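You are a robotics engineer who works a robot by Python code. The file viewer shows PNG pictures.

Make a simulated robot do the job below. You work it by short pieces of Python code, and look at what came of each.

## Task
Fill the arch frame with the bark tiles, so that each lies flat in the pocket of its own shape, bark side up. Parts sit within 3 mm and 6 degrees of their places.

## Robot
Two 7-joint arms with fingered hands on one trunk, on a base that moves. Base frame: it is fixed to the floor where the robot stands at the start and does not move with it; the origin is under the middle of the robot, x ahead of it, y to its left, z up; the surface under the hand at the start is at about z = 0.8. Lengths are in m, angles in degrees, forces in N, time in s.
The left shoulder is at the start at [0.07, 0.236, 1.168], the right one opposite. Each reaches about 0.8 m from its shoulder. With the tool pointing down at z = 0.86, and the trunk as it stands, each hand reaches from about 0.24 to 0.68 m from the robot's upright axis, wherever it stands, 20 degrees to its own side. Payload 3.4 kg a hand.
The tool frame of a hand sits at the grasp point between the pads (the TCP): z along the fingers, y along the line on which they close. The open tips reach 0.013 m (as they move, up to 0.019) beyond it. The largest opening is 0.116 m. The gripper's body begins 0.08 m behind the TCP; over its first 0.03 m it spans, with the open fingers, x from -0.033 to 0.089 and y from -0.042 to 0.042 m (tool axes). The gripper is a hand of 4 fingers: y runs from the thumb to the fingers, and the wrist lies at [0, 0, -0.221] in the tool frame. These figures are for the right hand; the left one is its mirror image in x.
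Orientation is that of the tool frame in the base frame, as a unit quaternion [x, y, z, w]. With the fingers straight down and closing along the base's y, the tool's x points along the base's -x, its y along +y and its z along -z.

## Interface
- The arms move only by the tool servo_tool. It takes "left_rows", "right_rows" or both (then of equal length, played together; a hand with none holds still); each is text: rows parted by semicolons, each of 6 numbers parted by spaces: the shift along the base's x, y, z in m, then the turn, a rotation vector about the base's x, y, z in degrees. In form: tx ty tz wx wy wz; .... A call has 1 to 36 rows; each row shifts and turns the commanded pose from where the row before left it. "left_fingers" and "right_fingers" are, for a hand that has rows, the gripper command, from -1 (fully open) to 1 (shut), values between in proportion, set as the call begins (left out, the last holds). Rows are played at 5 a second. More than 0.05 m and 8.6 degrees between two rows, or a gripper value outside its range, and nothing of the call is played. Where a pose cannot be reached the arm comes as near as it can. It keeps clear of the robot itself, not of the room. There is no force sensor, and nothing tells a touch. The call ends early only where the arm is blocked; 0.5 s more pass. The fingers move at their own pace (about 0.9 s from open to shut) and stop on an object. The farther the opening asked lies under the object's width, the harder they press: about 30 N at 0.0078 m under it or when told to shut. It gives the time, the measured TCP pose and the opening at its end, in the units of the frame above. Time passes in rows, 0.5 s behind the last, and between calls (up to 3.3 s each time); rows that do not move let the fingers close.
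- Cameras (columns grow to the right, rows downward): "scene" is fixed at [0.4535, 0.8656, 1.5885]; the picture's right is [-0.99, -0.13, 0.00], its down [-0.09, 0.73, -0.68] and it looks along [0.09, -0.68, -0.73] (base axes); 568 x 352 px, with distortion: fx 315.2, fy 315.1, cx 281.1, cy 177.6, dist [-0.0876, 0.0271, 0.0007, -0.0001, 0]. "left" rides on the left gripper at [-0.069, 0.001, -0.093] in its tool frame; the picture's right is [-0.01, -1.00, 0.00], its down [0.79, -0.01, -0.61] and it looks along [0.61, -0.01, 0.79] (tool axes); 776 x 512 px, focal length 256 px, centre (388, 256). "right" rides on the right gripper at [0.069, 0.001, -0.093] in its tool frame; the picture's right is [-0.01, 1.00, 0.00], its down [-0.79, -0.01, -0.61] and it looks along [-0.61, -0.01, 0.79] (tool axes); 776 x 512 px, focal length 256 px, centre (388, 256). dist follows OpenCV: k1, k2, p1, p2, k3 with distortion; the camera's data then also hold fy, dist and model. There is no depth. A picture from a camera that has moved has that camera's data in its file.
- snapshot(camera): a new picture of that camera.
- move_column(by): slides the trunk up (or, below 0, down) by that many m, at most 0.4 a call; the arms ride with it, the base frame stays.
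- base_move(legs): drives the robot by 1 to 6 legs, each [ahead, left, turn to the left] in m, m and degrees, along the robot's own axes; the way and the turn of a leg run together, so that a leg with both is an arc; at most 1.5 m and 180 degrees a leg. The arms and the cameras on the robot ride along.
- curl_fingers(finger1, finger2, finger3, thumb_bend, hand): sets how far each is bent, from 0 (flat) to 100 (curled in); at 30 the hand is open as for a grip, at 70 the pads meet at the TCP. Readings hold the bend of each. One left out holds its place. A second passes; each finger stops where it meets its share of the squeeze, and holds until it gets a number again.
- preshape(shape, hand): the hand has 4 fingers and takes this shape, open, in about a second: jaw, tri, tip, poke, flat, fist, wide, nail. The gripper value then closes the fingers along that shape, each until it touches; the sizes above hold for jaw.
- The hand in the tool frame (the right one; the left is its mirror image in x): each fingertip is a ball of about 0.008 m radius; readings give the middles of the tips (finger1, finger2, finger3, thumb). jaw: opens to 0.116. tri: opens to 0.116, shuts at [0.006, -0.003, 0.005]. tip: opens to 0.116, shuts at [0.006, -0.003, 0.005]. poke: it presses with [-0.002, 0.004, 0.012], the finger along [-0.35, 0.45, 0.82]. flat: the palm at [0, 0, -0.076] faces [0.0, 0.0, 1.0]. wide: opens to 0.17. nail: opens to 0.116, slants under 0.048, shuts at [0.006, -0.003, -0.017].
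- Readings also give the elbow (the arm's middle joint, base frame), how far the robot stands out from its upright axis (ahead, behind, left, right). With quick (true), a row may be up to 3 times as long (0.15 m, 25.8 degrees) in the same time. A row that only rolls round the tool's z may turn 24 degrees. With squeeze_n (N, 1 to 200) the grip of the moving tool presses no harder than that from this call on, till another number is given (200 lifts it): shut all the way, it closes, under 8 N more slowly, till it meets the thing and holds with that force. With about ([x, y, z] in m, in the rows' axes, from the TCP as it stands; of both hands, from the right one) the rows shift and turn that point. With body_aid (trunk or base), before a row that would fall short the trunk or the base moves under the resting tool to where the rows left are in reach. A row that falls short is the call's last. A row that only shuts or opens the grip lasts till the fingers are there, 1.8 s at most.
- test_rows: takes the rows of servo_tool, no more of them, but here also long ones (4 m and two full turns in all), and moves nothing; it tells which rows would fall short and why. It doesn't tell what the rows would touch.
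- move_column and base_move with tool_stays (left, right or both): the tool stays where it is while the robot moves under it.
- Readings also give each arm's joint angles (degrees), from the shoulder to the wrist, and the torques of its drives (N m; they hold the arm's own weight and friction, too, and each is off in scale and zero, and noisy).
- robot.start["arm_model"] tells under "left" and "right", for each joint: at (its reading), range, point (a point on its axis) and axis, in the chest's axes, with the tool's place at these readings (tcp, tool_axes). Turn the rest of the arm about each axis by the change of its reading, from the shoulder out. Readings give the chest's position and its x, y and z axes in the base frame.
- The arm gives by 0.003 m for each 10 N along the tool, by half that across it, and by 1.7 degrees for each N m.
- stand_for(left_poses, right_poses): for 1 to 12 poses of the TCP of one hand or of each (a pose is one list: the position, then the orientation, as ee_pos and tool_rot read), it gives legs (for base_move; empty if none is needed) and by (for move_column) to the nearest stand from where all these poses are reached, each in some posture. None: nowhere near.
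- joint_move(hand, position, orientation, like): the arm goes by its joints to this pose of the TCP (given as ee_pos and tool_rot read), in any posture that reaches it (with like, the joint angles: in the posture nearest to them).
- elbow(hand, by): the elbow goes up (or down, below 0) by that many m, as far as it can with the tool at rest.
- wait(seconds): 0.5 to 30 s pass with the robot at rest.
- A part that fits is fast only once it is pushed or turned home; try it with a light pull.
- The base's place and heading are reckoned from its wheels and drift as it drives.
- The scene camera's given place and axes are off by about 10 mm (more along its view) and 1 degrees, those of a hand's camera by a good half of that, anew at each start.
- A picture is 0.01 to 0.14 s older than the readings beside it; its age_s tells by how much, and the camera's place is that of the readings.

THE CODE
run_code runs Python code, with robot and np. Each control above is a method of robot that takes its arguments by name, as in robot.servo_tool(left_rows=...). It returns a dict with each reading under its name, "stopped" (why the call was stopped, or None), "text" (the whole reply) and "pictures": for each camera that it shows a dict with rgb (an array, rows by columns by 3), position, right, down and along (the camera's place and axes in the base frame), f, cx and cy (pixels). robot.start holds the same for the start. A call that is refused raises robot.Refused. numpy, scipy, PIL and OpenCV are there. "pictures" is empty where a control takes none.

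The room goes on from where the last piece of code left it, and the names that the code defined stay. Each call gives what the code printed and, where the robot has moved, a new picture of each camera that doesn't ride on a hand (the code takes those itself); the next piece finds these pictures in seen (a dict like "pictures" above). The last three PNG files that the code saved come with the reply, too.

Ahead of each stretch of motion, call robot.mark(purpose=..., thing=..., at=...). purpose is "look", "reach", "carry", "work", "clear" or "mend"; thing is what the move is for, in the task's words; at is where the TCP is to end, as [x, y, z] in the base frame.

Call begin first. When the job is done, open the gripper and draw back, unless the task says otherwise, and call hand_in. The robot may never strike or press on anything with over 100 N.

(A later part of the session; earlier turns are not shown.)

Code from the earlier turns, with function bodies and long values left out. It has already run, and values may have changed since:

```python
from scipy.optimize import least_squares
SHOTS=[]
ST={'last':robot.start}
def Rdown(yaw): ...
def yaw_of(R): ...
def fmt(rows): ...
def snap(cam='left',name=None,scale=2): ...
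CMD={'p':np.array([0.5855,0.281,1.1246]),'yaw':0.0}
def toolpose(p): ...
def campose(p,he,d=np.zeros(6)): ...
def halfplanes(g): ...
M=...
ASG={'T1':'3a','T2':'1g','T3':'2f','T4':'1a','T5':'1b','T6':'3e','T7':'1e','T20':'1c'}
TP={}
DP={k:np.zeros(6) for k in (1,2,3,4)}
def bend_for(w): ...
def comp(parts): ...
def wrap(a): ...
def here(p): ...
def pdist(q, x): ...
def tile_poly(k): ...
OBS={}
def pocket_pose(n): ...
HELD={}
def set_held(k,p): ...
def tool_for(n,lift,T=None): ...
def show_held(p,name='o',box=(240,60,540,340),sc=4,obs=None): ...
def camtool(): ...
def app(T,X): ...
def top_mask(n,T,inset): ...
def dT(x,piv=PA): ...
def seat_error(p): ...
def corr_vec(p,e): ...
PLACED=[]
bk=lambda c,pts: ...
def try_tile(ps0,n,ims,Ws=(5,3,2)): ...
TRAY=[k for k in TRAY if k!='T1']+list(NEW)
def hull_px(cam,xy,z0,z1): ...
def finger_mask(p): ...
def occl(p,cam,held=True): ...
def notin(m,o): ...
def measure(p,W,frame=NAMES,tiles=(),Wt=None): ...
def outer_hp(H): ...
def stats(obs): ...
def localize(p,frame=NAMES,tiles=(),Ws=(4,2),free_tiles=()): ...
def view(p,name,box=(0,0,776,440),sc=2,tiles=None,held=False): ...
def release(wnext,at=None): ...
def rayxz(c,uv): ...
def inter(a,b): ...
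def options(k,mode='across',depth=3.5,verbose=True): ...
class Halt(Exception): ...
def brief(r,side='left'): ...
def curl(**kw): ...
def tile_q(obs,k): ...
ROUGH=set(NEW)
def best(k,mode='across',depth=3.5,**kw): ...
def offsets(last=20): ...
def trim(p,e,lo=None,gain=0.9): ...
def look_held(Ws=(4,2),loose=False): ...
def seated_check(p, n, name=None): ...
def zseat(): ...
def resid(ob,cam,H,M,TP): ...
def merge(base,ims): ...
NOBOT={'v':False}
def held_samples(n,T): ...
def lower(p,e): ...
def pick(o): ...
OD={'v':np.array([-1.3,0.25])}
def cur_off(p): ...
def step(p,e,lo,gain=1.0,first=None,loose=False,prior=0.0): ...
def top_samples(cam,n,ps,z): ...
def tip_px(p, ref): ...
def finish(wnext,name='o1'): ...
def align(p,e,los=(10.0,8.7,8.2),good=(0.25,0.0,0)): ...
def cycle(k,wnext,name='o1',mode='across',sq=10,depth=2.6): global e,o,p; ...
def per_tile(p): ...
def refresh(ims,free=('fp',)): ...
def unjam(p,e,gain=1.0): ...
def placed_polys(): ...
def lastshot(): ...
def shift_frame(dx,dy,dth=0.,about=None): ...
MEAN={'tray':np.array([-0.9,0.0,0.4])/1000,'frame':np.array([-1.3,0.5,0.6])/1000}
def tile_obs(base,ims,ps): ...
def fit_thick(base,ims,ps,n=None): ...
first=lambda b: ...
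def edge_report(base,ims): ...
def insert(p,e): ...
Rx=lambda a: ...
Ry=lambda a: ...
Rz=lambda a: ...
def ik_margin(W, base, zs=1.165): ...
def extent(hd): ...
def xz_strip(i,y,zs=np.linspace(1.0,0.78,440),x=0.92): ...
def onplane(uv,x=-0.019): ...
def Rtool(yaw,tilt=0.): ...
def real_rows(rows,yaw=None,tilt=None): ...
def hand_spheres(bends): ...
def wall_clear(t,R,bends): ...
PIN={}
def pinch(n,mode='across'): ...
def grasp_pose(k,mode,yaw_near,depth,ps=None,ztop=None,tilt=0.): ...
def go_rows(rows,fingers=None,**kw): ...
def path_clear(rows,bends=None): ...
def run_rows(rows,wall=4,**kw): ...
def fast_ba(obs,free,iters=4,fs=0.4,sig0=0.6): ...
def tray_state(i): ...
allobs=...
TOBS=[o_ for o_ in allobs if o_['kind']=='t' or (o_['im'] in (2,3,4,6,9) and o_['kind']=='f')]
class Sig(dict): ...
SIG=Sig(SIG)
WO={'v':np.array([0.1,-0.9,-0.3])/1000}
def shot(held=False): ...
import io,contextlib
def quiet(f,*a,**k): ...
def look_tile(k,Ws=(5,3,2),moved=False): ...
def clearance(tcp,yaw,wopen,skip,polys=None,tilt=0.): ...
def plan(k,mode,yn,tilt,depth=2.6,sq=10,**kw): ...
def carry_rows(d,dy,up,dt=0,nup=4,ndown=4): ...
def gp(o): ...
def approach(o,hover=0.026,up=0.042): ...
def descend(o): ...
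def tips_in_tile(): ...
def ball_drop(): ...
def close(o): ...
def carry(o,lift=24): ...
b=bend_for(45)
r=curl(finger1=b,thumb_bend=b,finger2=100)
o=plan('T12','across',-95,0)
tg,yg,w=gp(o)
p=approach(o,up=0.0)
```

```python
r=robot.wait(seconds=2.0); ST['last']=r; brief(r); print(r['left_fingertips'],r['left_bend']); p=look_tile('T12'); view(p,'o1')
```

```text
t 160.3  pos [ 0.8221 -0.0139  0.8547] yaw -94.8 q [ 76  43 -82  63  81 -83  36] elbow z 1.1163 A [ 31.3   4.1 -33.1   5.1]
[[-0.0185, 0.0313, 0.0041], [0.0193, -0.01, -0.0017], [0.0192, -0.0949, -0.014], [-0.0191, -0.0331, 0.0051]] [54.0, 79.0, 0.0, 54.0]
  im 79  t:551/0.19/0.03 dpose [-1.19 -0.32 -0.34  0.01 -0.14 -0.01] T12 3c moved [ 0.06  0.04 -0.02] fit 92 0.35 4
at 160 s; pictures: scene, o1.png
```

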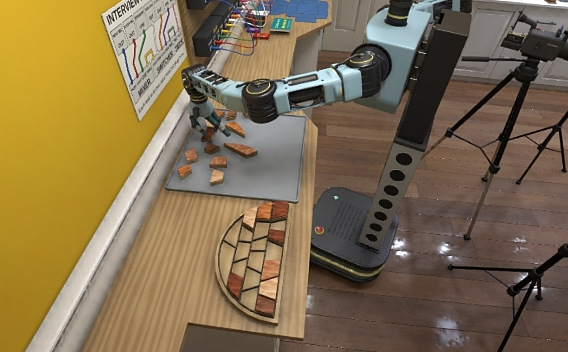

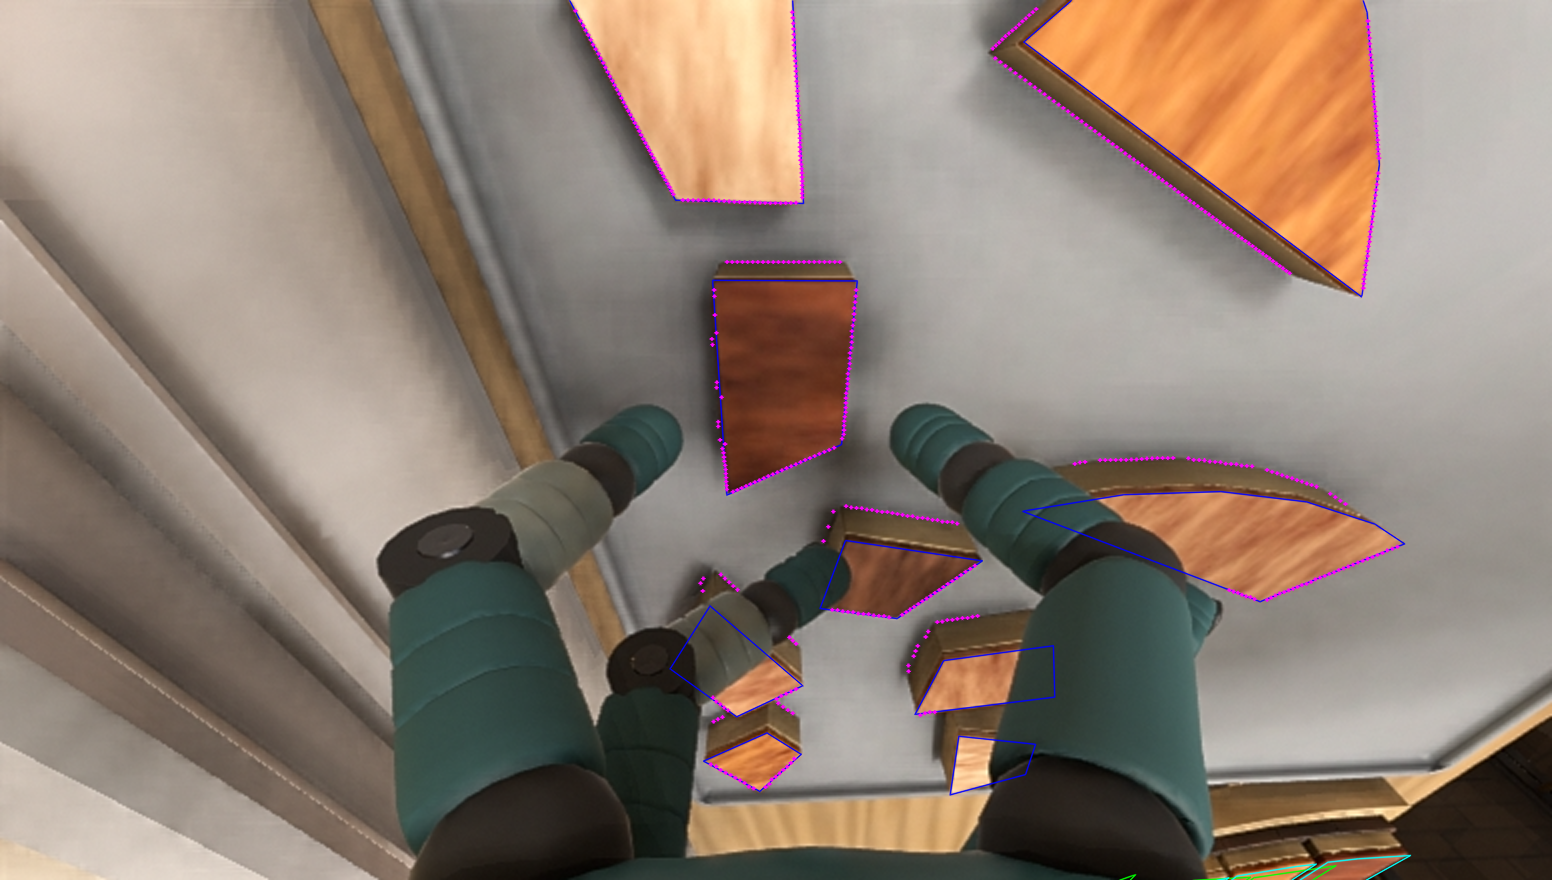

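```python
def descend(o):
    k=o['k']; tg,yg,w=gp(o); t,R=here(lastshot()); d=tg-t; dy=wrap(yg-yaw_of(R)); dt=o['tilt']-CMD['tilt']
    d=d+0.5*(t-CMD['p']-MEAN['tray']); ROUGH.discard(k)
    if np.linalg.norm(d[:2]+(o['back'][:2] if 'back' in o else 0))>0.008: raise Halt('far off')
    cl=clearance(tg,yg,ST['last']['left_grip_width']*1000,k,None,o['tilt'])
    if cl[0]<1.5: raise Halt(f'clearance {cl}')
    run_rows(comp([(0,2,[d[0],d[1],0,0,0,dy]),(0,4,[0,0,d[2],0,dt,0])]))
    p=look_tile(k,Ws=(4,2)); tg,yg,w=gp(o); t,R=here(p); e=Rdown(yg).inv().apply(tg-t)*1000
    print('  grasp error (tool axes)',e.round(2),round(wrap(yg-yaw_of(R)),2),'off',((t-CMD['p'])*1000).round(2)); o['e']=e
    if abs(e[0])>2.6 or abs(e[1])>3 or e[2]<-o.get('zlow',2.0) or o['depth']-e[2]<o.get('dmin',0.3): raise Halt('grasp off')
    return p
o=plan('T12','across',-95,12)
if not o['ok']: raise Halt('plan')
p=descend(o); p=close(o); print(ST['last']['left_fingertips'],ST['last']['left_bend']); view(p,'o2',box=(280,110,500,330),sc=4,tiles=[o['k']])
```

```text
plan T12 3c across pick [ 0.821 -0.018  0.831] -95 place [0.588 0.457 0.849] -90 w 33.4 open 48.1 tray clear (35.2, 'T11') frame clear (36.4, '1c') every row is in reach
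 t 161.7  pos [ 0.8215 -0.0168  0.8326] yaw -94.3 q [ 77  34 -90  57  76 -86  40] elbow z 1.1156 A [ 31.3   4.1 -33.1   5.1]
  im 80  t:527/0.17/0.01 dpose [-0.32 -0.24  0.46 -0.1  -0.06 -0.08] T12 3c moved [-0.04  0.06  0.06] fit 94 0.36 4
  grasp error (tool axes) [ 0.04 -0.07  1.3 ] -0.29 off [-1.    0.67  1.9 ]
 t 163.1  pos [ 0.8215 -0.017   0.8328] yaw -94.2 q [ 77  34 -90  57  76 -86  40] elbow z 1.1156 A [ 24.9   6.5 -21.8   3.7]
  im 81  t:494/0.17/0.01 dpose [-0.4  -0.22  0.37 -0.07 -0.11 -0.07] T12 3c moved [2.2  0.31 0.23] fit 86 0.32 4
  squeeze 2.7 tips over top [-2.6 25.6 25.1  0.2]
[[-0.0192, 0.0249, 0.0065], [0.0193, -0.0172, -0.0142], [0.0192, -0.0949, -0.014], [-0.0183, -0.0218, 0.0037]] [58.0, 86.0, 0.0, 61.0]
at 163 s; pictures: scene, o2.png
```

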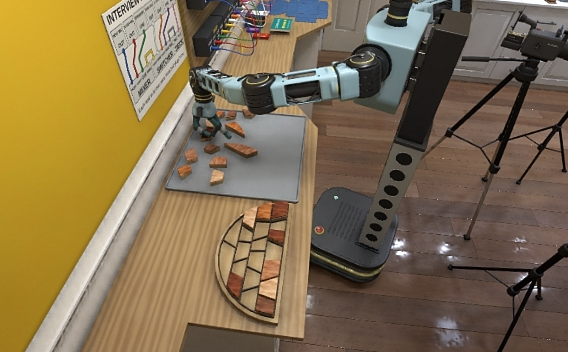

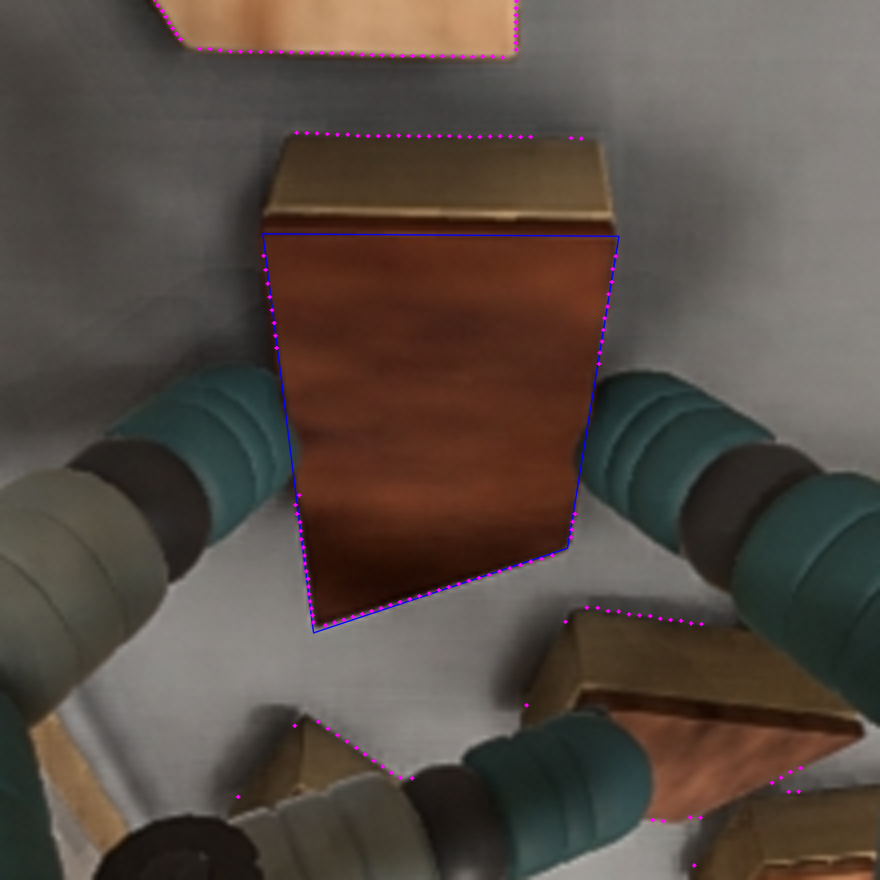

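```python
import inspect
p,e=carry(o); print(e); show_held(p)
```

```text
t 168.4  pos [0.5862 0.4587 0.8775] yaw -89.8 q [ 79 119 -98  94  82 -71  -2] elbow z 1.1887 A [ 24.9   6.5 -20.2   4.6]
  im 82  f:399/0.20/0.00 o:79/0.12/0.00 s:121/0.32/0.05 dpose [ 0.99 -0.61  0.23  0.02  0.03 -0.06]
  in hand [ 0.1   1.15 -0.29  1.27  0.09  1.  ] edges [(0, 79, np.float64(0.41)), (1, 24, np.float64(0.46)), (2, 25, np.float64(0.73))] ncc 0.72
  seat {'dxy': [1.48, 0.66], 'dth': -0.73, 'lift': 25.73, 'lo': 25.13, 'hi': 26.32, 'gap': -1.22, 'tilt': [1.64, 0.2]}
{'dxy': array([1.47543878, 0.66448207]), 'dth': np.float64(-0.7297524094866787), 'lift': np.float64(25.7291016133712), 'lo': np.float64(25.131109457645152), 'hi': np.float64(26.31881971139933), 'gap': np.float64(-1.2173961409187766), 'tilt': array([1.64058287, 0.19871861]), 'c': array([0.58960269, 0.43800721, 0.84965406])}
at 168 s; pictures: scene, o.png
```

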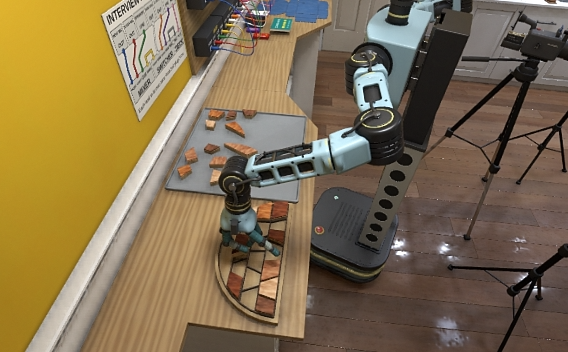

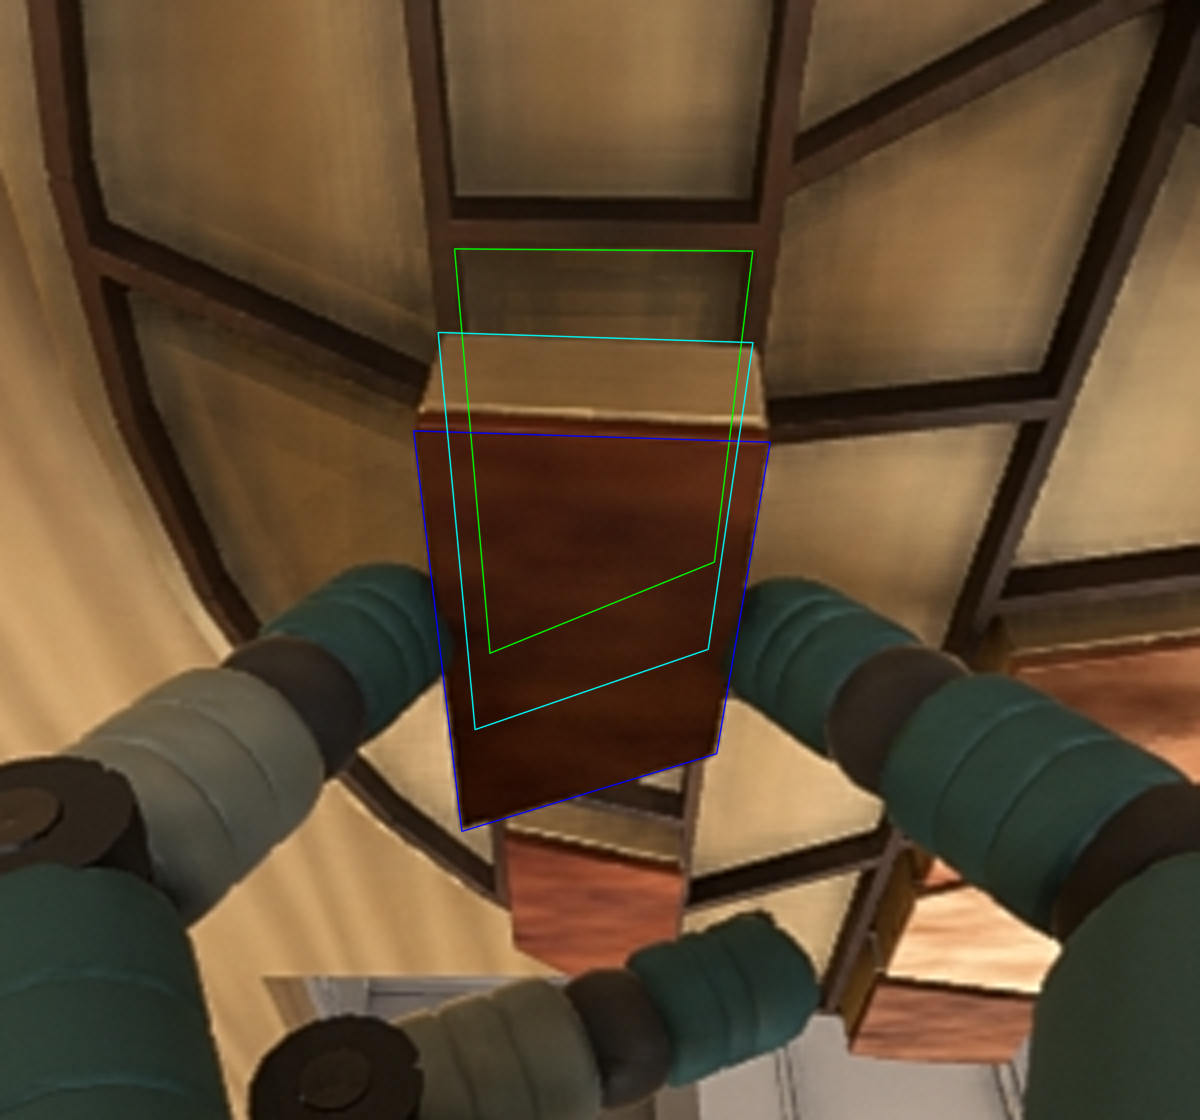

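```python
p,e=align(p,e); show_held(p)
```

```text
t 169.5  pos [0.5852 0.4565 0.8616] yaw -89.2 q [  78  118 -101   93   82  -68    0] elbow z 1.1885 A [ 24.9   6.5 -20.2   4.6]
  im 83  f:469/0.18/0.00 o:85/0.15/0.00 s:157/0.25/0.10 dpose [ 0.51 -0.87 -0.01  0.03 -0.01 -0.14]
  in hand [ 0.01  1.19 -0.45  1.05 -0.13  1.17] edges [(0, 78, np.float64(0.41)), (1, 25, np.float64(0.47)), (2, 25, np.float64(0.93))] ncc 0.75
  seat {'dxy': [0.39, -1.07], 'dth': -0.43, 'lift': 10.38, 'lo': 9.69, 'hi': 11.01, 'gap': -0.48, 'tilt': [1.46, 0.42]}
  asked [-1.17 -0.25] -15.13 got [ -1.34  -1.57 -15.5 ] off [-0.57 -0.06  1.84] tq [-0.76, 2.35, 5.8, -0.8]
 t 170.1  pos [0.5844 0.4568 0.8599] yaw -88.7 q [  78  118 -101   93   82  -68    0] elbow z 1.1885 A [ 24.9   6.5 -20.2   4.6]
  im 84  f:461/0.18/0.00 o:83/0.16/0.00 s:152/0.23/0.07 dpose [ 1.21  0.26  0.55  0.01 -0.08 -0.2 ]
  in hand [ 0.02  1.18 -0.44  1.07 -0.11  1.16] edges [(0, 78, np.float64(0.4)), (1, 25, np.float64(0.45)), (2, 25, np.float64(0.97))] ncc 0.75
  seat {'dxy': [0.47, 0.01], 'dth': -0.0, 'lift': 9.83, 'lo': 9.13, 'hi': 10.48, 'gap': 0.24, 'tilt': [1.52, 0.45]}
  asked [-0.46  0.89] -0.99 got [-0.03  1.06 -0.55] off [-0.14  0.11  2.29] tq [-0.06, 2.33, 5.91, -1.06]
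at 170 s; pictures: scene, o.png
```

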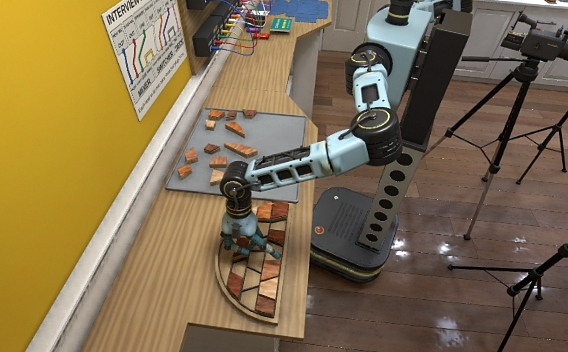

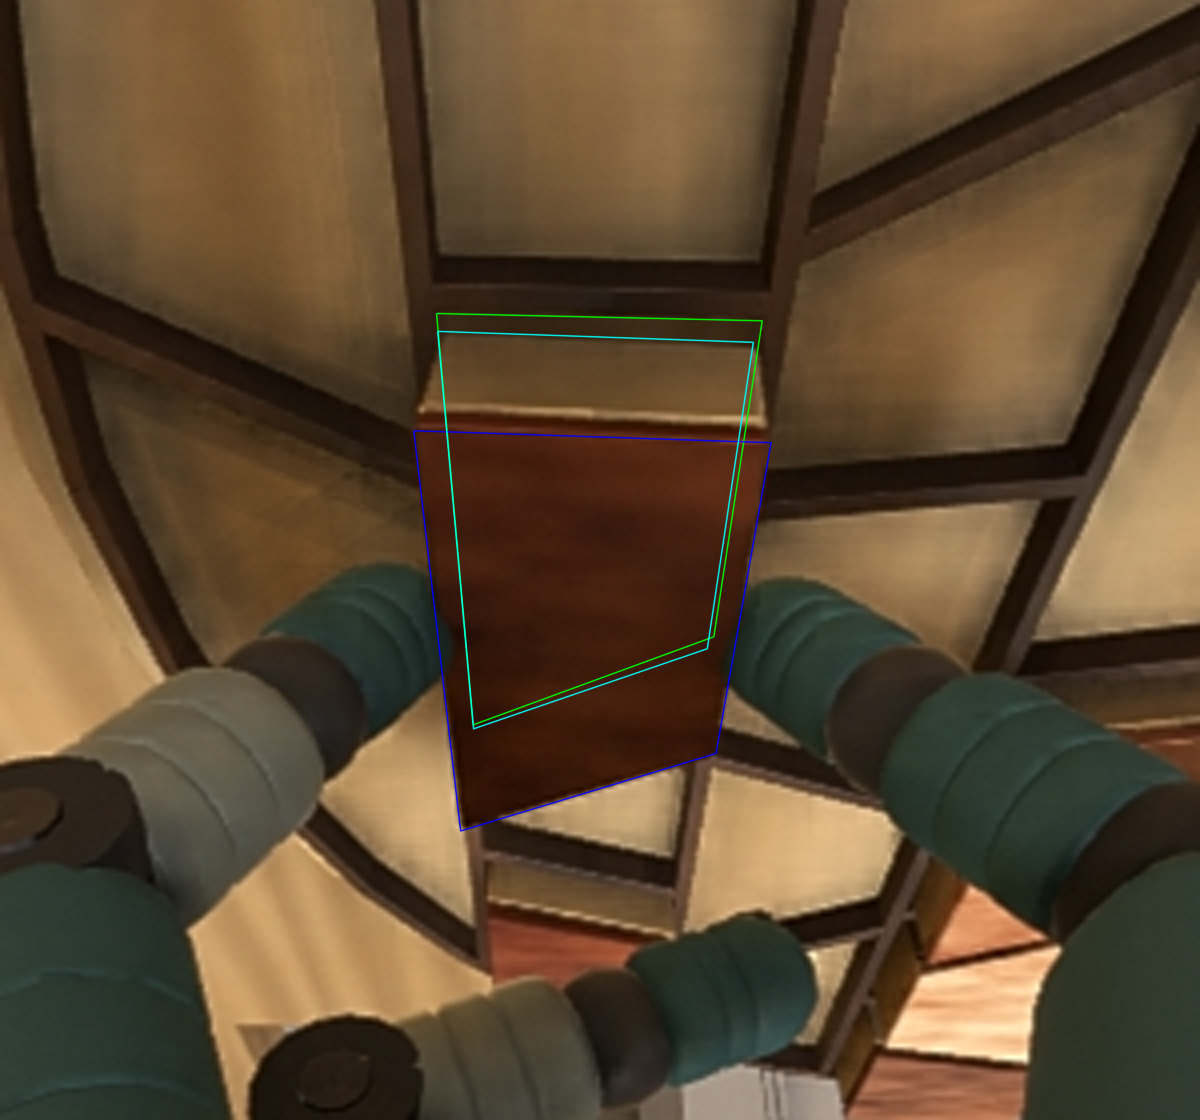

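```python
p,e=insert(p,e); finish(45,'o1')
```

```text
t 171.0  pos [0.5859 0.4577 0.8528] yaw -88.7 q [  78  117 -102   93   82  -67    0] elbow z 1.1887 A [ 26.    6.6 -20.5   3.7]
  im 85  f:506/0.21/0.00 o:86/0.13/0.00 s:118/0.30/0.16 dpose [-0.33 -1.06  0.94  0.06 -0.   -0.12]
  in hand [-0.19  1.47 -0.28 -0.7   4.31  1.77] edges [(0, 74, np.float64(0.6)), (1, 25, np.float64(0.45))] ncc 0.71
  seat {'dxy': [0.67, 0.19], 'dth': -0.86, 'lift': 3.1, 'lo': 1.37, 'hi': 5.65, 'gap': -0.49, 'tilt': [-0.06, -4.01]}
  asked [-0.33 -0.01] -8.13 got [-0.62 -1.05 -6.54] off [-0.43 -0.94  3.87] tq [-1.15, 2.77, 4.76, -1.43]
Traceback (most recent call last):
  File "code82", line 1, in <module>
    p,e=insert(p,e); finish(45,'o1')
        ~~~~~~^^^^^
  File "code64", line 7, in insert
    if e['hi']>5.2: show_held(p); raise Halt('not in')
                                  ^^^^^^^^^^^^^^^^^^^^
Halt: not in
at 171 s; pictures: scene, o.png
```

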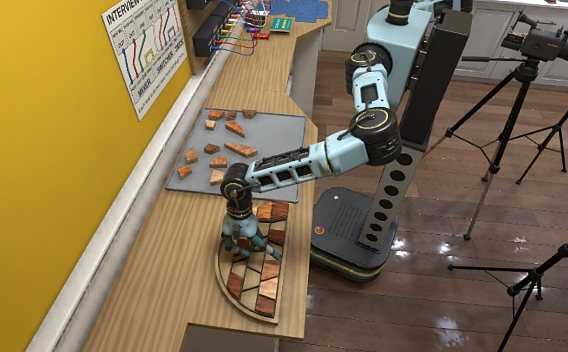

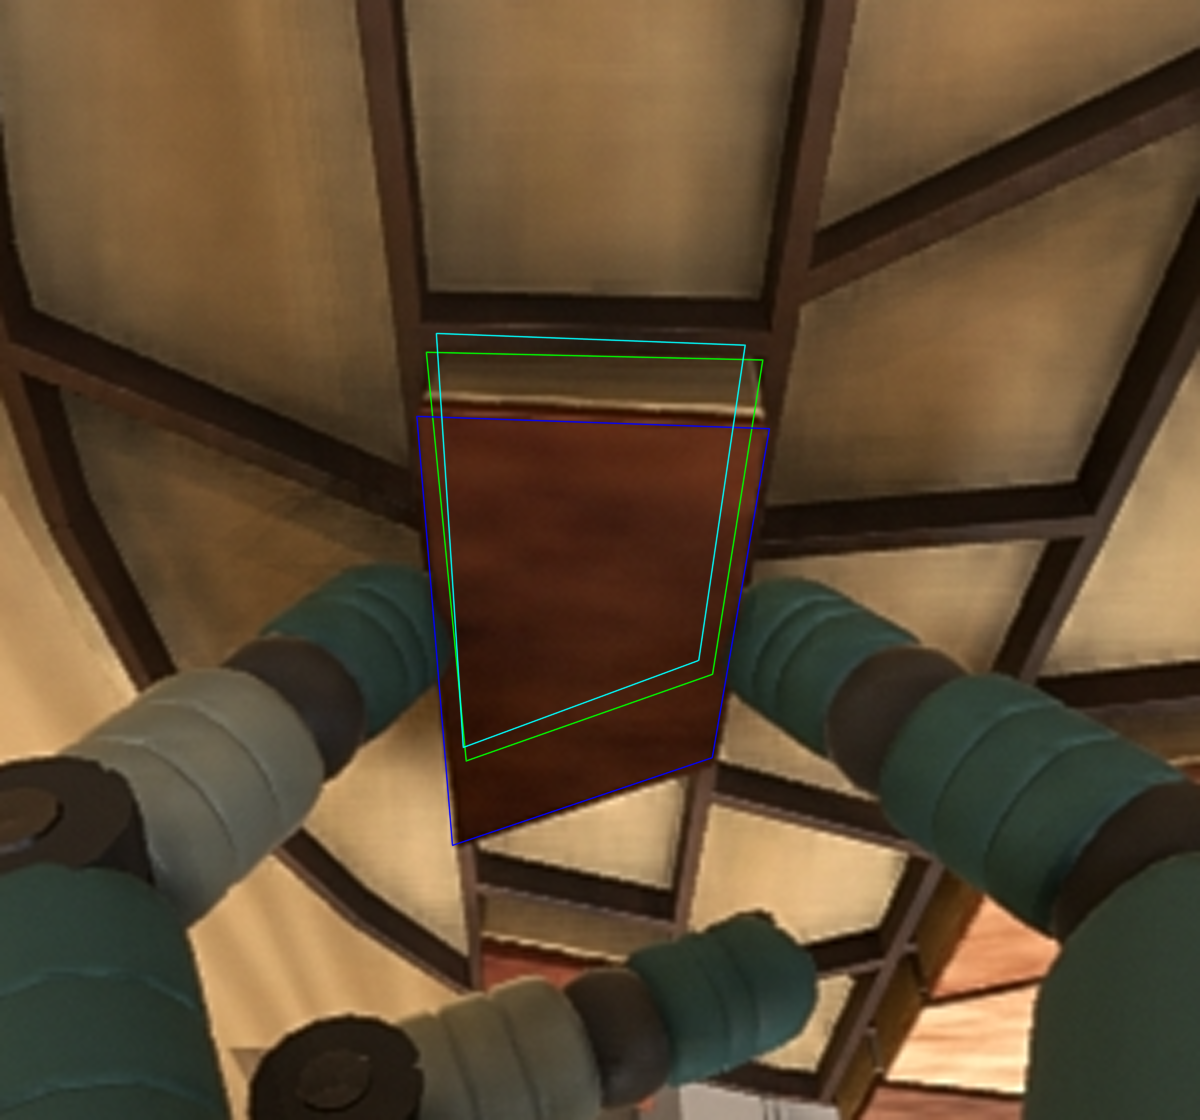

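```python
NOBOT['v']=True; p,e=look_held(Ws=(3,2),loose=True); NOBOT['v']=False; print(e); show_held(p)
```

```text
im 86  f:524/0.20/0.00 o:86/0.13/0.00 s:118/0.33/0.15 dpose [-0.33 -1.07  0.94  0.06 -0.   -0.12]
  in hand [-0.21  1.25 -0.66  1.34  5.42  1.18] {'ncc': 0.72, 'n': 77.0, 'mad': 0.51}
  seat {'dxy': [-0.15, 0.48], 'dth': 0.14, 'lift': 3.41, 'lo': 0.7, 'hi': 6.14, 'gap': 0.28, 'tilt': [1.86, -5.1]}
{'dxy': array([-0.14599166,  0.47719654]), 'dth': np.float64(0.13837217220617504), 'lift': np.float64(3.4136541858048304), 'lo': np.float64(0.6968543216325997), 'hi': np.float64(6.139327251524833), 'gap': np.float64(0.2753517914573673), 'tilt': array([ 1.85543883, -5.0969853 ]), 'c': array([0.58798126, 0.43781993, 0.82733861])}
at 171 s; pictures: o.png
```

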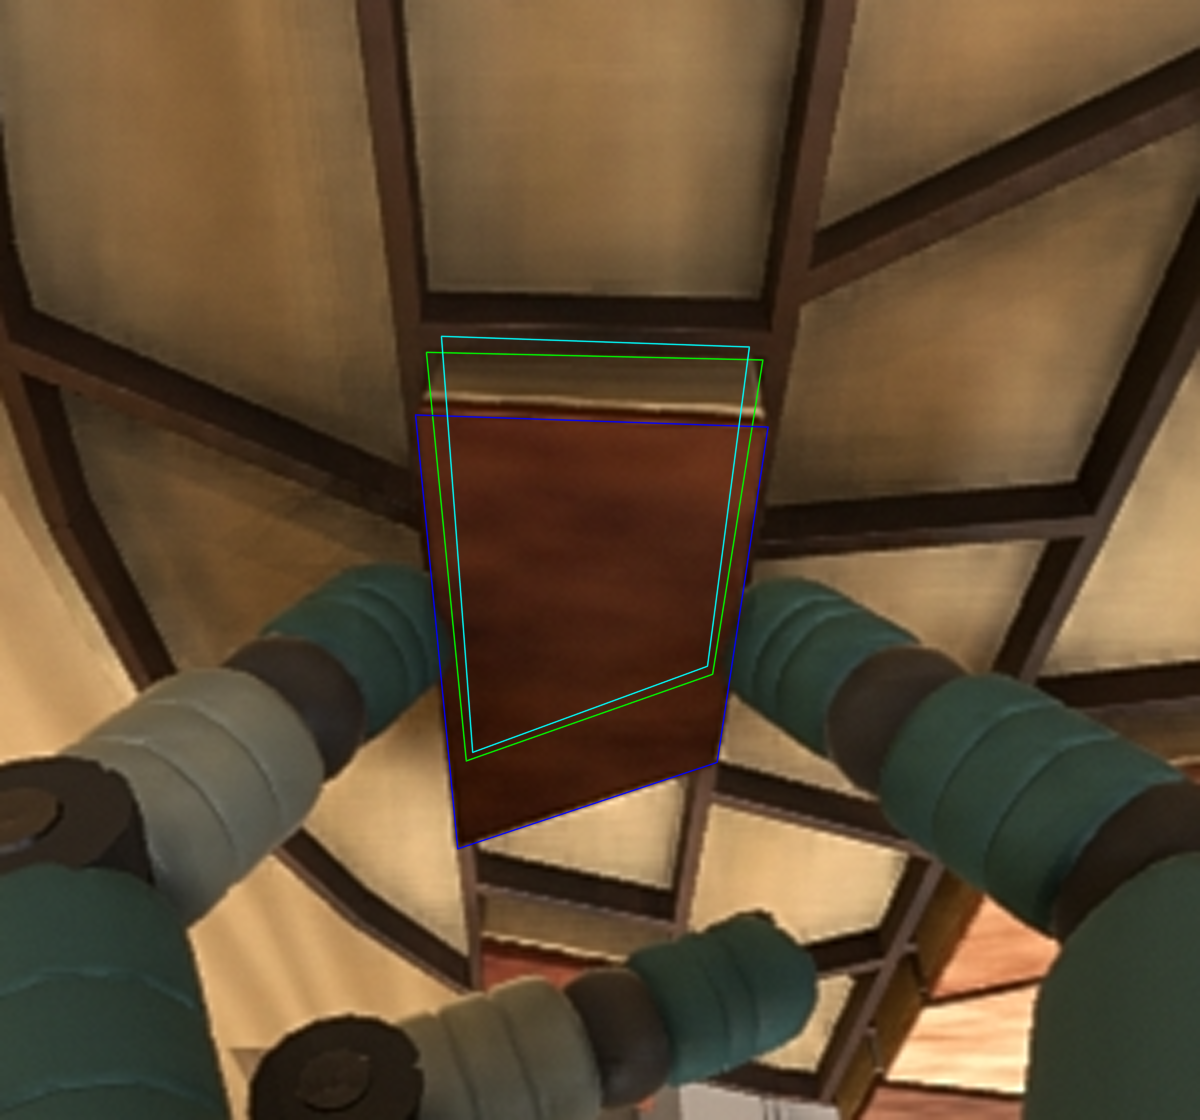

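```python
def free_tile(obs,label=''):
    n=obs[0]['n']; k=obs[0]['k']; H=halfplanes(M['g']); cams={o_['im']:campose(SHOTS[o_['im']],M['he'],DP[o_['im']]) for o_ in obs}
    for mode in ['z','inset','both']:
        def f(x):
            m=dict(M); m['tz']=M['tz']+[x[3],x[3],x[4],x[4],0]
            return np.r_[np.concatenate([resid(dict(o_,k=k),cams[o_['im']],H,m,{k:TP[k]+x[:3]}) for o_ in obs]),x[3]*(100 if mode=='inset' else 0.01),x[4]*(100 if mode=='z' else 0.01)]
        s=least_squares(f,np.zeros(5),loss='soft_l1',f_scale=0.3); print(label,k,mode,s.x.round(2),'cost',round(s.cost,1),'from',round(0.5*np.sum(0.09*2*(np.sqrt(1+(f(np.zeros(5))/0.3)**2)-1)),1),len(s.fun))
free_tile([o_ for o_ in TOBS if o_.get('k')=='T12_61'])
free_tile([o_ for o_ in TOBS if o_.get('k')=='T12_61' and o_['im']>=79])
free_tile([o_ for o_ in TOBS if o_.get('k')=='T12'])
for k in TRAY:
    ob=[o_ for o_ in TOBS if o_.get('k')==k]
    if ob: free_tile(ob,ASG[k])
```

```text
T12_61 z [-0.01  0.05  0.02 -0.24 -0.  ] cost 16.0 from 18.4 429
 T12_61 inset [-0.02 -0.02 -0.03 -0.    0.06] cost 17.4 from 18.4 429
 T12_61 both [-0.    0.07  0.03 -0.28 -0.02] cost 16.0 from 18.4 429
 T12_61 z [-0.03  0.1   0.02 -0.32 -0.  ] cost 7.9 from 10.0 203
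 T12_61 inset [-0.02 -0.01 -0.05 -0.    0.07] cost 9.1 from 10.0 203
 T12_61 both [ 0.    0.2   0.11 -0.58 -0.11] cost 7.5 from 10.0 203
 T12 z [-0.   -0.   -0.02 -0.04 -0.  ] cost 3.0 from 3.0 91
 T12 inset [ 0.    0.01  0.01 -0.   -0.02] cost 3.0 from 3.0 91
 T12 both [-0.01  0.16  0.1  -0.42 -0.15] cost 2.7 from 3.0 91
2a T8 z [ 0.02  0.01 -0.01 -0.05 -0.01] cost 10.2 from 10.3 606
2a T8 inset [ 0.   -0.01 -0.03 -0.   -0.01] cost 10.1 from 10.3 606
2a T8 both [ 0.08  0.04 -0.03 -0.22 -0.06] cost 9.2 from 10.3 606
3b T9 z [-0.01 -0.   -0.   -0.07 -0.  ] cost 7.6 from 7.6 229
3b T9 inset [ 0.01 -0.02  0.01 -0.   -0.02] cost 7.6 from 7.6 229
3b T9 both [ 0.12 -0.06  0.01 -0.19 -0.12] cost 7.3 from 7.6 229
1d T10 z [ 0.37  0.04 -0.18 -0.14 -0.  ] cost 0.8 from 0.9 74
1d T10 inset [ 0.05  0.02 -0.15 -0.    0.06] cost 0.9 from 0.9 74
1d T10 both [ 0.44  0.05 -0.17 -0.17 -0.02] cost 0.8 from 0.9 74
2d T11 z [-0.    0.03  0.05 -0.02  0.01] cost 8.7 from 9.0 618
2d T11 inset [-0.01  0.06  0.09  0.    0.03] cost 8.1 from 9.0 618
2d T11 both [-0.02  0.05  0.1   0.05  0.04] cost 8.0 from 9.0 618
4b T13 z [-0.   -0.04 -0.01  0.02 -0.05] cost 11.8 from 19.7 1429
4b T13 inset [-0.01 -0.04 -0.01  0.   -0.06] cost 10.4 from 19.7 1429
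4b T13 both [-0.   -0.04 -0.01  0.01 -0.06] cost 10.3 from 19.7 1429
4a T14 z [-0.03 -0.04  0.03  0.11 -0.07] cost 36.6 from 62.7 1866
4a T14 inset [-0.01 -0.03  0.06  0.06 -0.1 ] cost 36.7 from 62.7 1866
4a T14 both [-0.02 -0.04  0.04  0.1  -0.08] cost 34.4 from 62.7 1866
3d T15 z [-0.02  0.04 -0.01 -0.1   0.  ] cost 10.0 from 11.0 544
3d T15 inset [-0.14 -0.02  0.02 -0.    0.11] cost 9.8 from 11.0 544
3d T15 both [-0.11  0.    0.02 -0.04  0.08] cost 9.8 from 11.0 544
2e T16 z [ 0.02 -0.08  0.05  0.05  0.  ] cost 7.3 from 7.5 243
2e T16 inset [-0.02 -0.05  0.02  0.    0.05] cost 7.3 from 7.5 243
2e T16 both [-0.14 -0.06  0.06  0.2   0.16] cost 7.0 from 7.5 243
1f T17 z [ 0.03 -0.03  0.1  -0.02  0.  ] cost 11.6 from 11.7 334
1f T17 inset [ 0.01 -0.05  0.11  0.    0.05] cost 11.5 from 11.7 334
1f T17 both [-0.04 -0.08  0.13  0.08  0.1 ] cost 11.4 from 11.7 334
2c T18 z [-0.02  0.02 -0.03 -0.04  0.  ] cost 10.1 from 10.4 665
2c T18 inset [-0.04  0.02 -0.03 -0.    0.04] cost 10.0 from 10.4 665
2c T18 both [-0.03  0.02 -0.02 -0.02  0.03] cost 9.9 from 10.4 665
2b T19 z [ 0.    0.04 -0.05 -0.02  0.02] cost 10.3 from 10.8 736
2b T19 inset [-0.01  0.06 -0.11  0.    0.05] cost 9.3 from 10.8 736
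2b T19 both [-0.04  0.04 -0.13  0.09  0.08] cost 8.9 from 10.8 736
at 171 s; pictures: none, as the robot has not moved
```

```python
e['dxy']=np.array([0.0,1.4]); e['dth']=0.0
p,e=unjam(p,e); show_held(p)
```

```text
t 172.3  pos [0.5849 0.4569 0.8523] yaw -88.7 q [  78  117 -102   93   82  -66    0] elbow z 1.1875 A [ 26.    6.6 -20.5   3.7]
  im 87  f:466/0.22/0.00 o:88/0.15/0.00 s:120/0.28/0.17 dpose [ 1.1  -0.63  0.09  0.   -0.04 -0.11]
  in hand [-0.04  1.47 -0.53  0.54  0.76  1.52] {'ncc': 0.73, 'n': 94.0, 'mad': 0.46}
  seat {'dxy': [0.82, -1.05], 'dth': -0.39, 'lift': 1.93, 'lo': 1.43, 'hi': 2.4, 'gap': -0.45, 'tilt': [1.09, -0.44]}
  asked [ 0.  -1.4] got [ 0.52 -0.21 -1.43] off [0.09 0.25 1.68] [-0.68, 2.4, 5.55, -1.04]
at 172 s; pictures: scene, o.png
```

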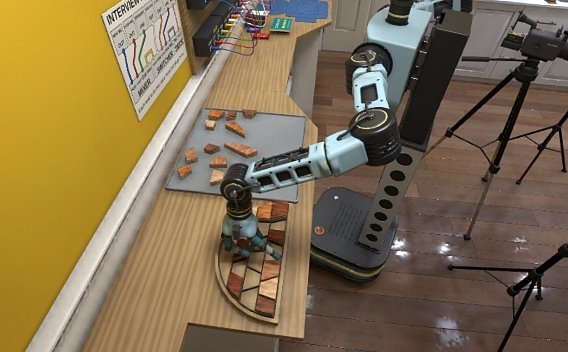

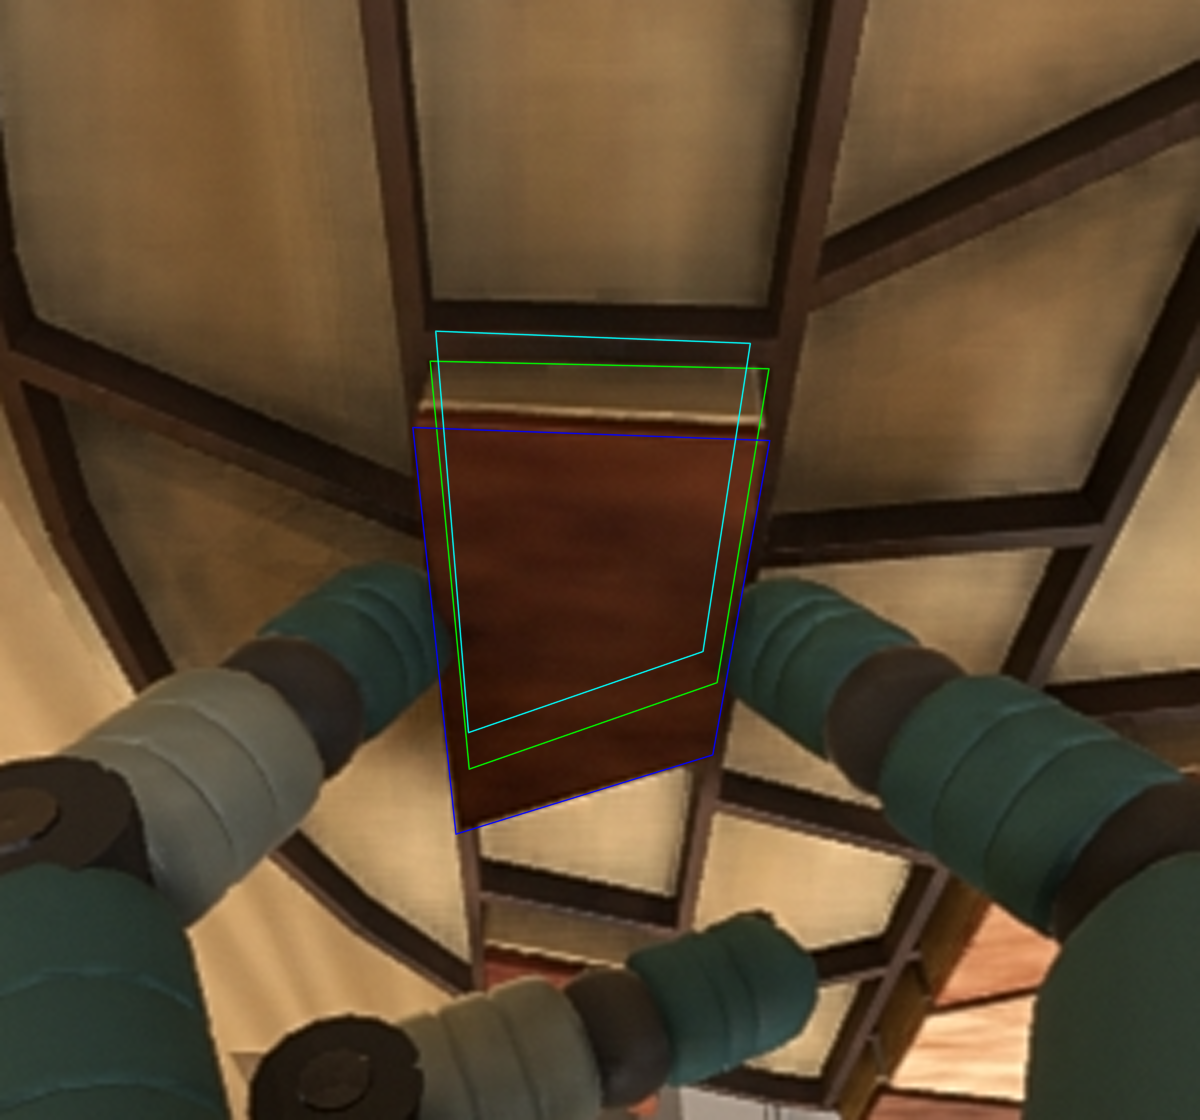

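```python
p=finish(45,'o1'); print(ST['last']['left_bend'], ST['last']['left_fingertips'], ST['last']['left_grip_width'])
```

```text
t 173.7  pos [0.5849 0.4568 0.8522] yaw -88.7 q [  78  117 -102   93   82  -66    0] elbow z 1.1875 A [ 31.3   5.1 -32.1   5.5]
  im 88  f:499/0.19/0.02 o:89/0.15/0.00 s:199/0.30/0.12 dpose [ 1.15 -0.64  0.08  0.01 -0.05 -0.09]
  seated 3c off [-0.   -0.7   0.15] n 80 mad 0.26 out 0.09
  free fit 3c dz -0.05 tilt [-0.2 -0. ] mad 0.27
[54.0, 90.0, 0.0, 54.0] [[-0.0192, 0.0313, 0.0051], [0.0191, -0.0206, -0.0211], [0.0192, -0.0949, -0.014], [-0.0189, -0.0321, 0.0055]] 0.0478
at 174 s; pictures: scene, o1.png
```

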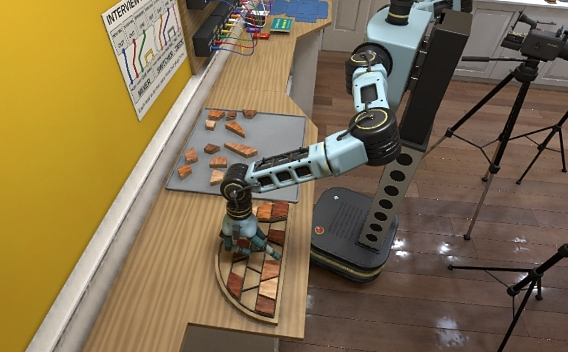

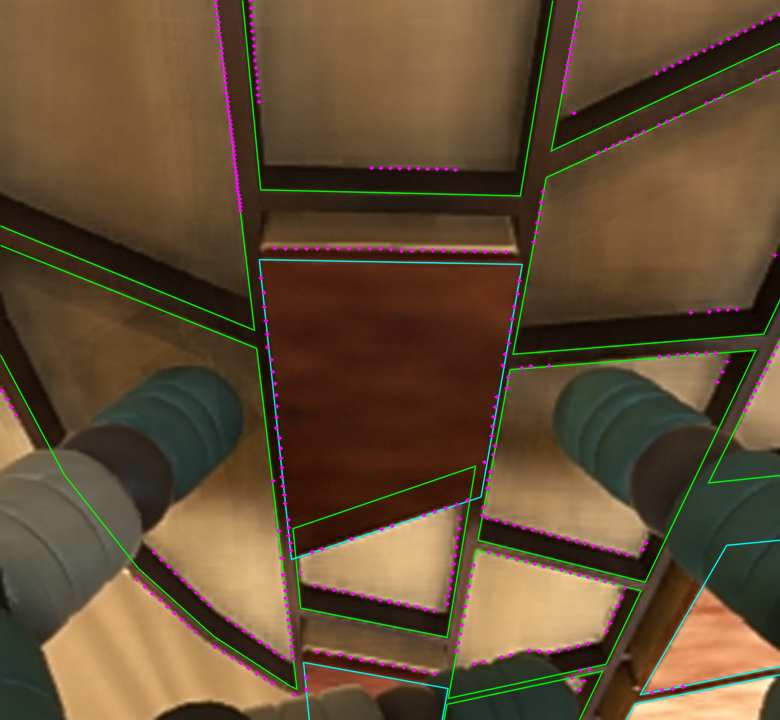

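```python
o=plan('T15','across',-195,0)
print(MEAN,OD,PIN)
```

```text
plan T15 3d across pick [0.806 0.035 0.827] -196 place [0.588 0.408 0.846] -90 w 33.4 open 47.8 tray clear (23.6, 'T16') frame clear (9.6, '3e') every row is in reach
{'tray': array([-0.0009,  0.    ,  0.0004]), 'frame': array([-0.0013,  0.0005,  0.0006])} {'v': array([-1.3,  0.5])} {'3d': 46.0, '1f': 83.0}
at 174 s; pictures: scene
```

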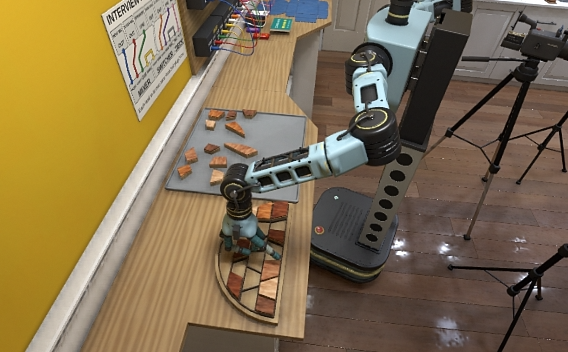

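```python
MEAN['frame']=np.array([-0.0004,0.0005,0.0018]); OD['v']=np.array([-0.45,-0.3])
approach(o); p=descend(o); view(p,'o',box=(200,60,580,380),sc=3)
```

```text
t 179.4  pos [0.8072 0.0357 0.8541] yaw 164.3 q [ 78  53 -89  72  86 -80 -66] elbow z 1.1298 A [ 31.3   5.1 -32.1   5.5]
  im 89  t:833/0.24/0.03 dpose [ 0.07 -0.52  0.09  0.05 -0.11 -0.  ] T15 3d moved [-0.24  0.02  0.11] fit 98 0.22 4
 t 180.8  pos [0.8056 0.0367 0.8294] yaw 164.7 q [ 76  52 -89  70  85 -77 -66] elbow z 1.1219 A [ 31.3   5.1 -32.1   5.5]
  im 90  t:866/0.22/0.02 dpose [ 0.14  0.04  0.24  0.02  0.07 -0.04] T15 3d moved [ 0.02 -0.07  0.  ] fit 99 0.38 4
  grasp error (tool axes) [0.93 1.05 1.05] -0.22 off [-0.9   1.23  1.75]
at 181 s; pictures: scene, o.png
```

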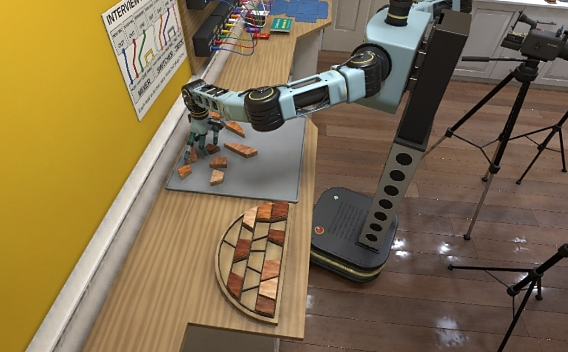

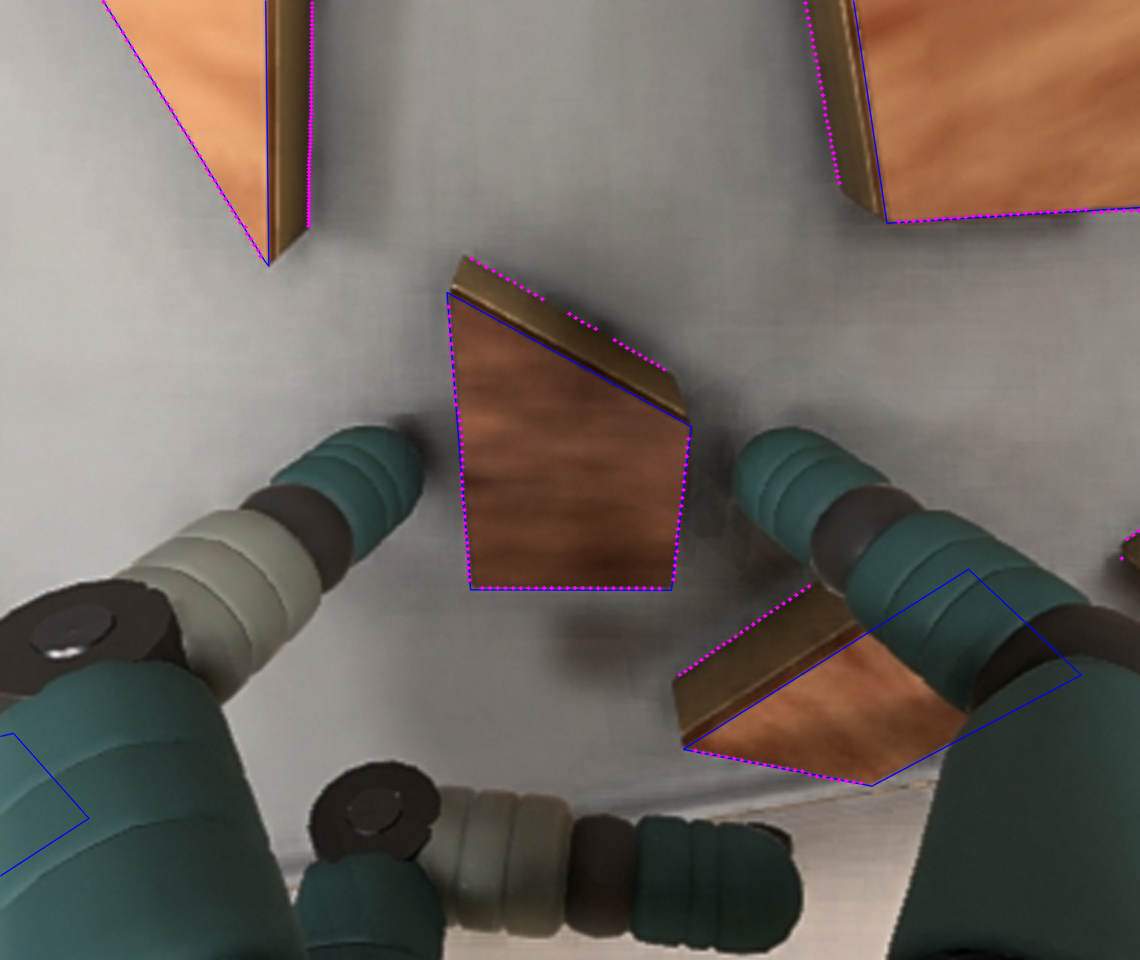

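```python
close(o); p,e=carry(o); p,e=align(p,e); show_held(p)
```

```text
t 182.0  pos [0.806  0.0366 0.8298] yaw 164.7 q [ 76  52 -89  70  85 -77 -66] elbow z 1.1219 A [ 25.    4.9 -21.5   5.1]
  im 91  t:839/0.19/0.02 dpose [-0.33 -0.49 -0.06  0.01  0.09 -0.06] T15 3d moved [-0.38 -1.59 -0.04] fit 81 0.21 4
  squeeze 2.9 tips over top [-0.8 45.5 18.2 -1. ]
 t 187.1  pos [0.5843 0.4095 0.8702] yaw -89.6 q [ 76 120 -96  96  95 -71  -5] elbow z 1.189 A [ 25.    4.9 -19.7   5.2]
  im 92  f:325/0.16/0.00 o:120/0.11/0.00 s:312/0.34/0.03 dpose [ 0.24 -1.13  0.86  0.09  0.06 -0.05]
  in hand [ 0.23  0.69 -0.03  1.95 -0.41 -0.37] edges [(0, 63, np.float64(0.77)), (1, 29, np.float64(0.11)), (2, 29, np.float64(0.18))] ncc 0.92
  seat {'dxy': [-1.12, 0.65], 'dth': 0.35, 'lift': 23.09, 'lo': 22.51, 'hi': 23.69, 'gap': -0.53, 'tilt': [1.88, 0.19]}
 t 188.1  pos [0.5847 0.4061 0.8587] yaw -90.0 q [ 76 119 -98  95  95 -69  -5] elbow z 1.1831 A [ 25.    4.9 -19.7   5.2]
  im 93  f:304/0.16/0.01 o:125/0.10/0.01 s:340/0.32/0.01 dpose [ 0.75  0.35  0.78  0.04  0.01 -0.11]
  in hand [ 0.31  0.68  0.05  1.56 -0.02 -0.19] edges [(0, 68, np.float64(0.69)), (1, 29, np.float64(0.09)), (2, 26, np.float64(0.2))] ncc 0.92
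  seat {'dxy': [-0.37, -0.31], 'dth': -0.35, 'lift': 11.26, 'lo': 10.77, 'hi': 11.79, 'gap': 0.1, 'tilt': [1.51, -0.17]}
  asked [0.55 0.11] -12.51 got [  0.82  -1.12 -11.77] off [-1.33 -0.29  1.97] tq [-0.68, 3.78, 5.76, -0.76]
 t 188.8  pos [0.5855 0.4066 0.8572] yaw -89.6 q [ 76 118 -99  95  95 -69  -4] elbow z 1.1858 A [ 25.    4.9 -19.7   5.2]
  im 94  f:302/0.18/0.00 o:122/0.11/0.00 s:341/0.30/0.04 dpose [ 1.08 -0.09  0.01  0.06 -0.11 -0.09]
  in hand [ 0.27  0.72 -0.03  1.25 -0.21 -0.03] edges [(0, 68, np.float64(0.34)), (1, 29, np.float64(0.07)), (2, 25, np.float64(0.28))] ncc 0.92
  seat {'dxy': [0.93, -0.96], 'dth': -0.06, 'lift': 9.05, 'lo': 8.7, 'hi': 9.43, 'gap': -0.23, 'tilt': [1.22, 0.03]}
  asked [0.21 0.25] -2.07 got [ 1.01 -0.55 -2.32] off [-0.53 -1.09  1.73] tq [-0.67, 2.9, 5.75, -1.02]
 t 189.4  pos [0.5866 0.4078 0.8554] yaw -89.6 q [ 76 118 -99  95  95 -69  -4] elbow z 1.1862 A [ 25.    4.9 -19.7   5.2]
  im 95  f:272/0.16/0.00 o:123/0.10/0.01 s:338/0.30/0.02 dpose [-0.35 -0.63  0.85  0.02  0.02 -0.07]
  in hand [ 0.05  0.85 -0.39  1.17 -0.46 -0.01] edges [(0, 63, np.float64(0.46)), (1, 29, np.float64(0.07)), (2, 27, np.float64(0.24))] ncc 0.92
  seat {'dxy': [0.42, -0.98], 'dth': 0.01, 'lift': 9.0, 'lo': 8.59, 'hi': 9.38, 'gap': 0.06, 'tilt': [1.09, 0.29]}
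  asked [-0.81  0.81] -0.5 got [-0.71  0.26 -0.42] off [-0.43 -1.63  1.8 ] tq [-0.76, 3.65, 5.72, -0.66]
at 189 s; pictures: scene, o.png
```

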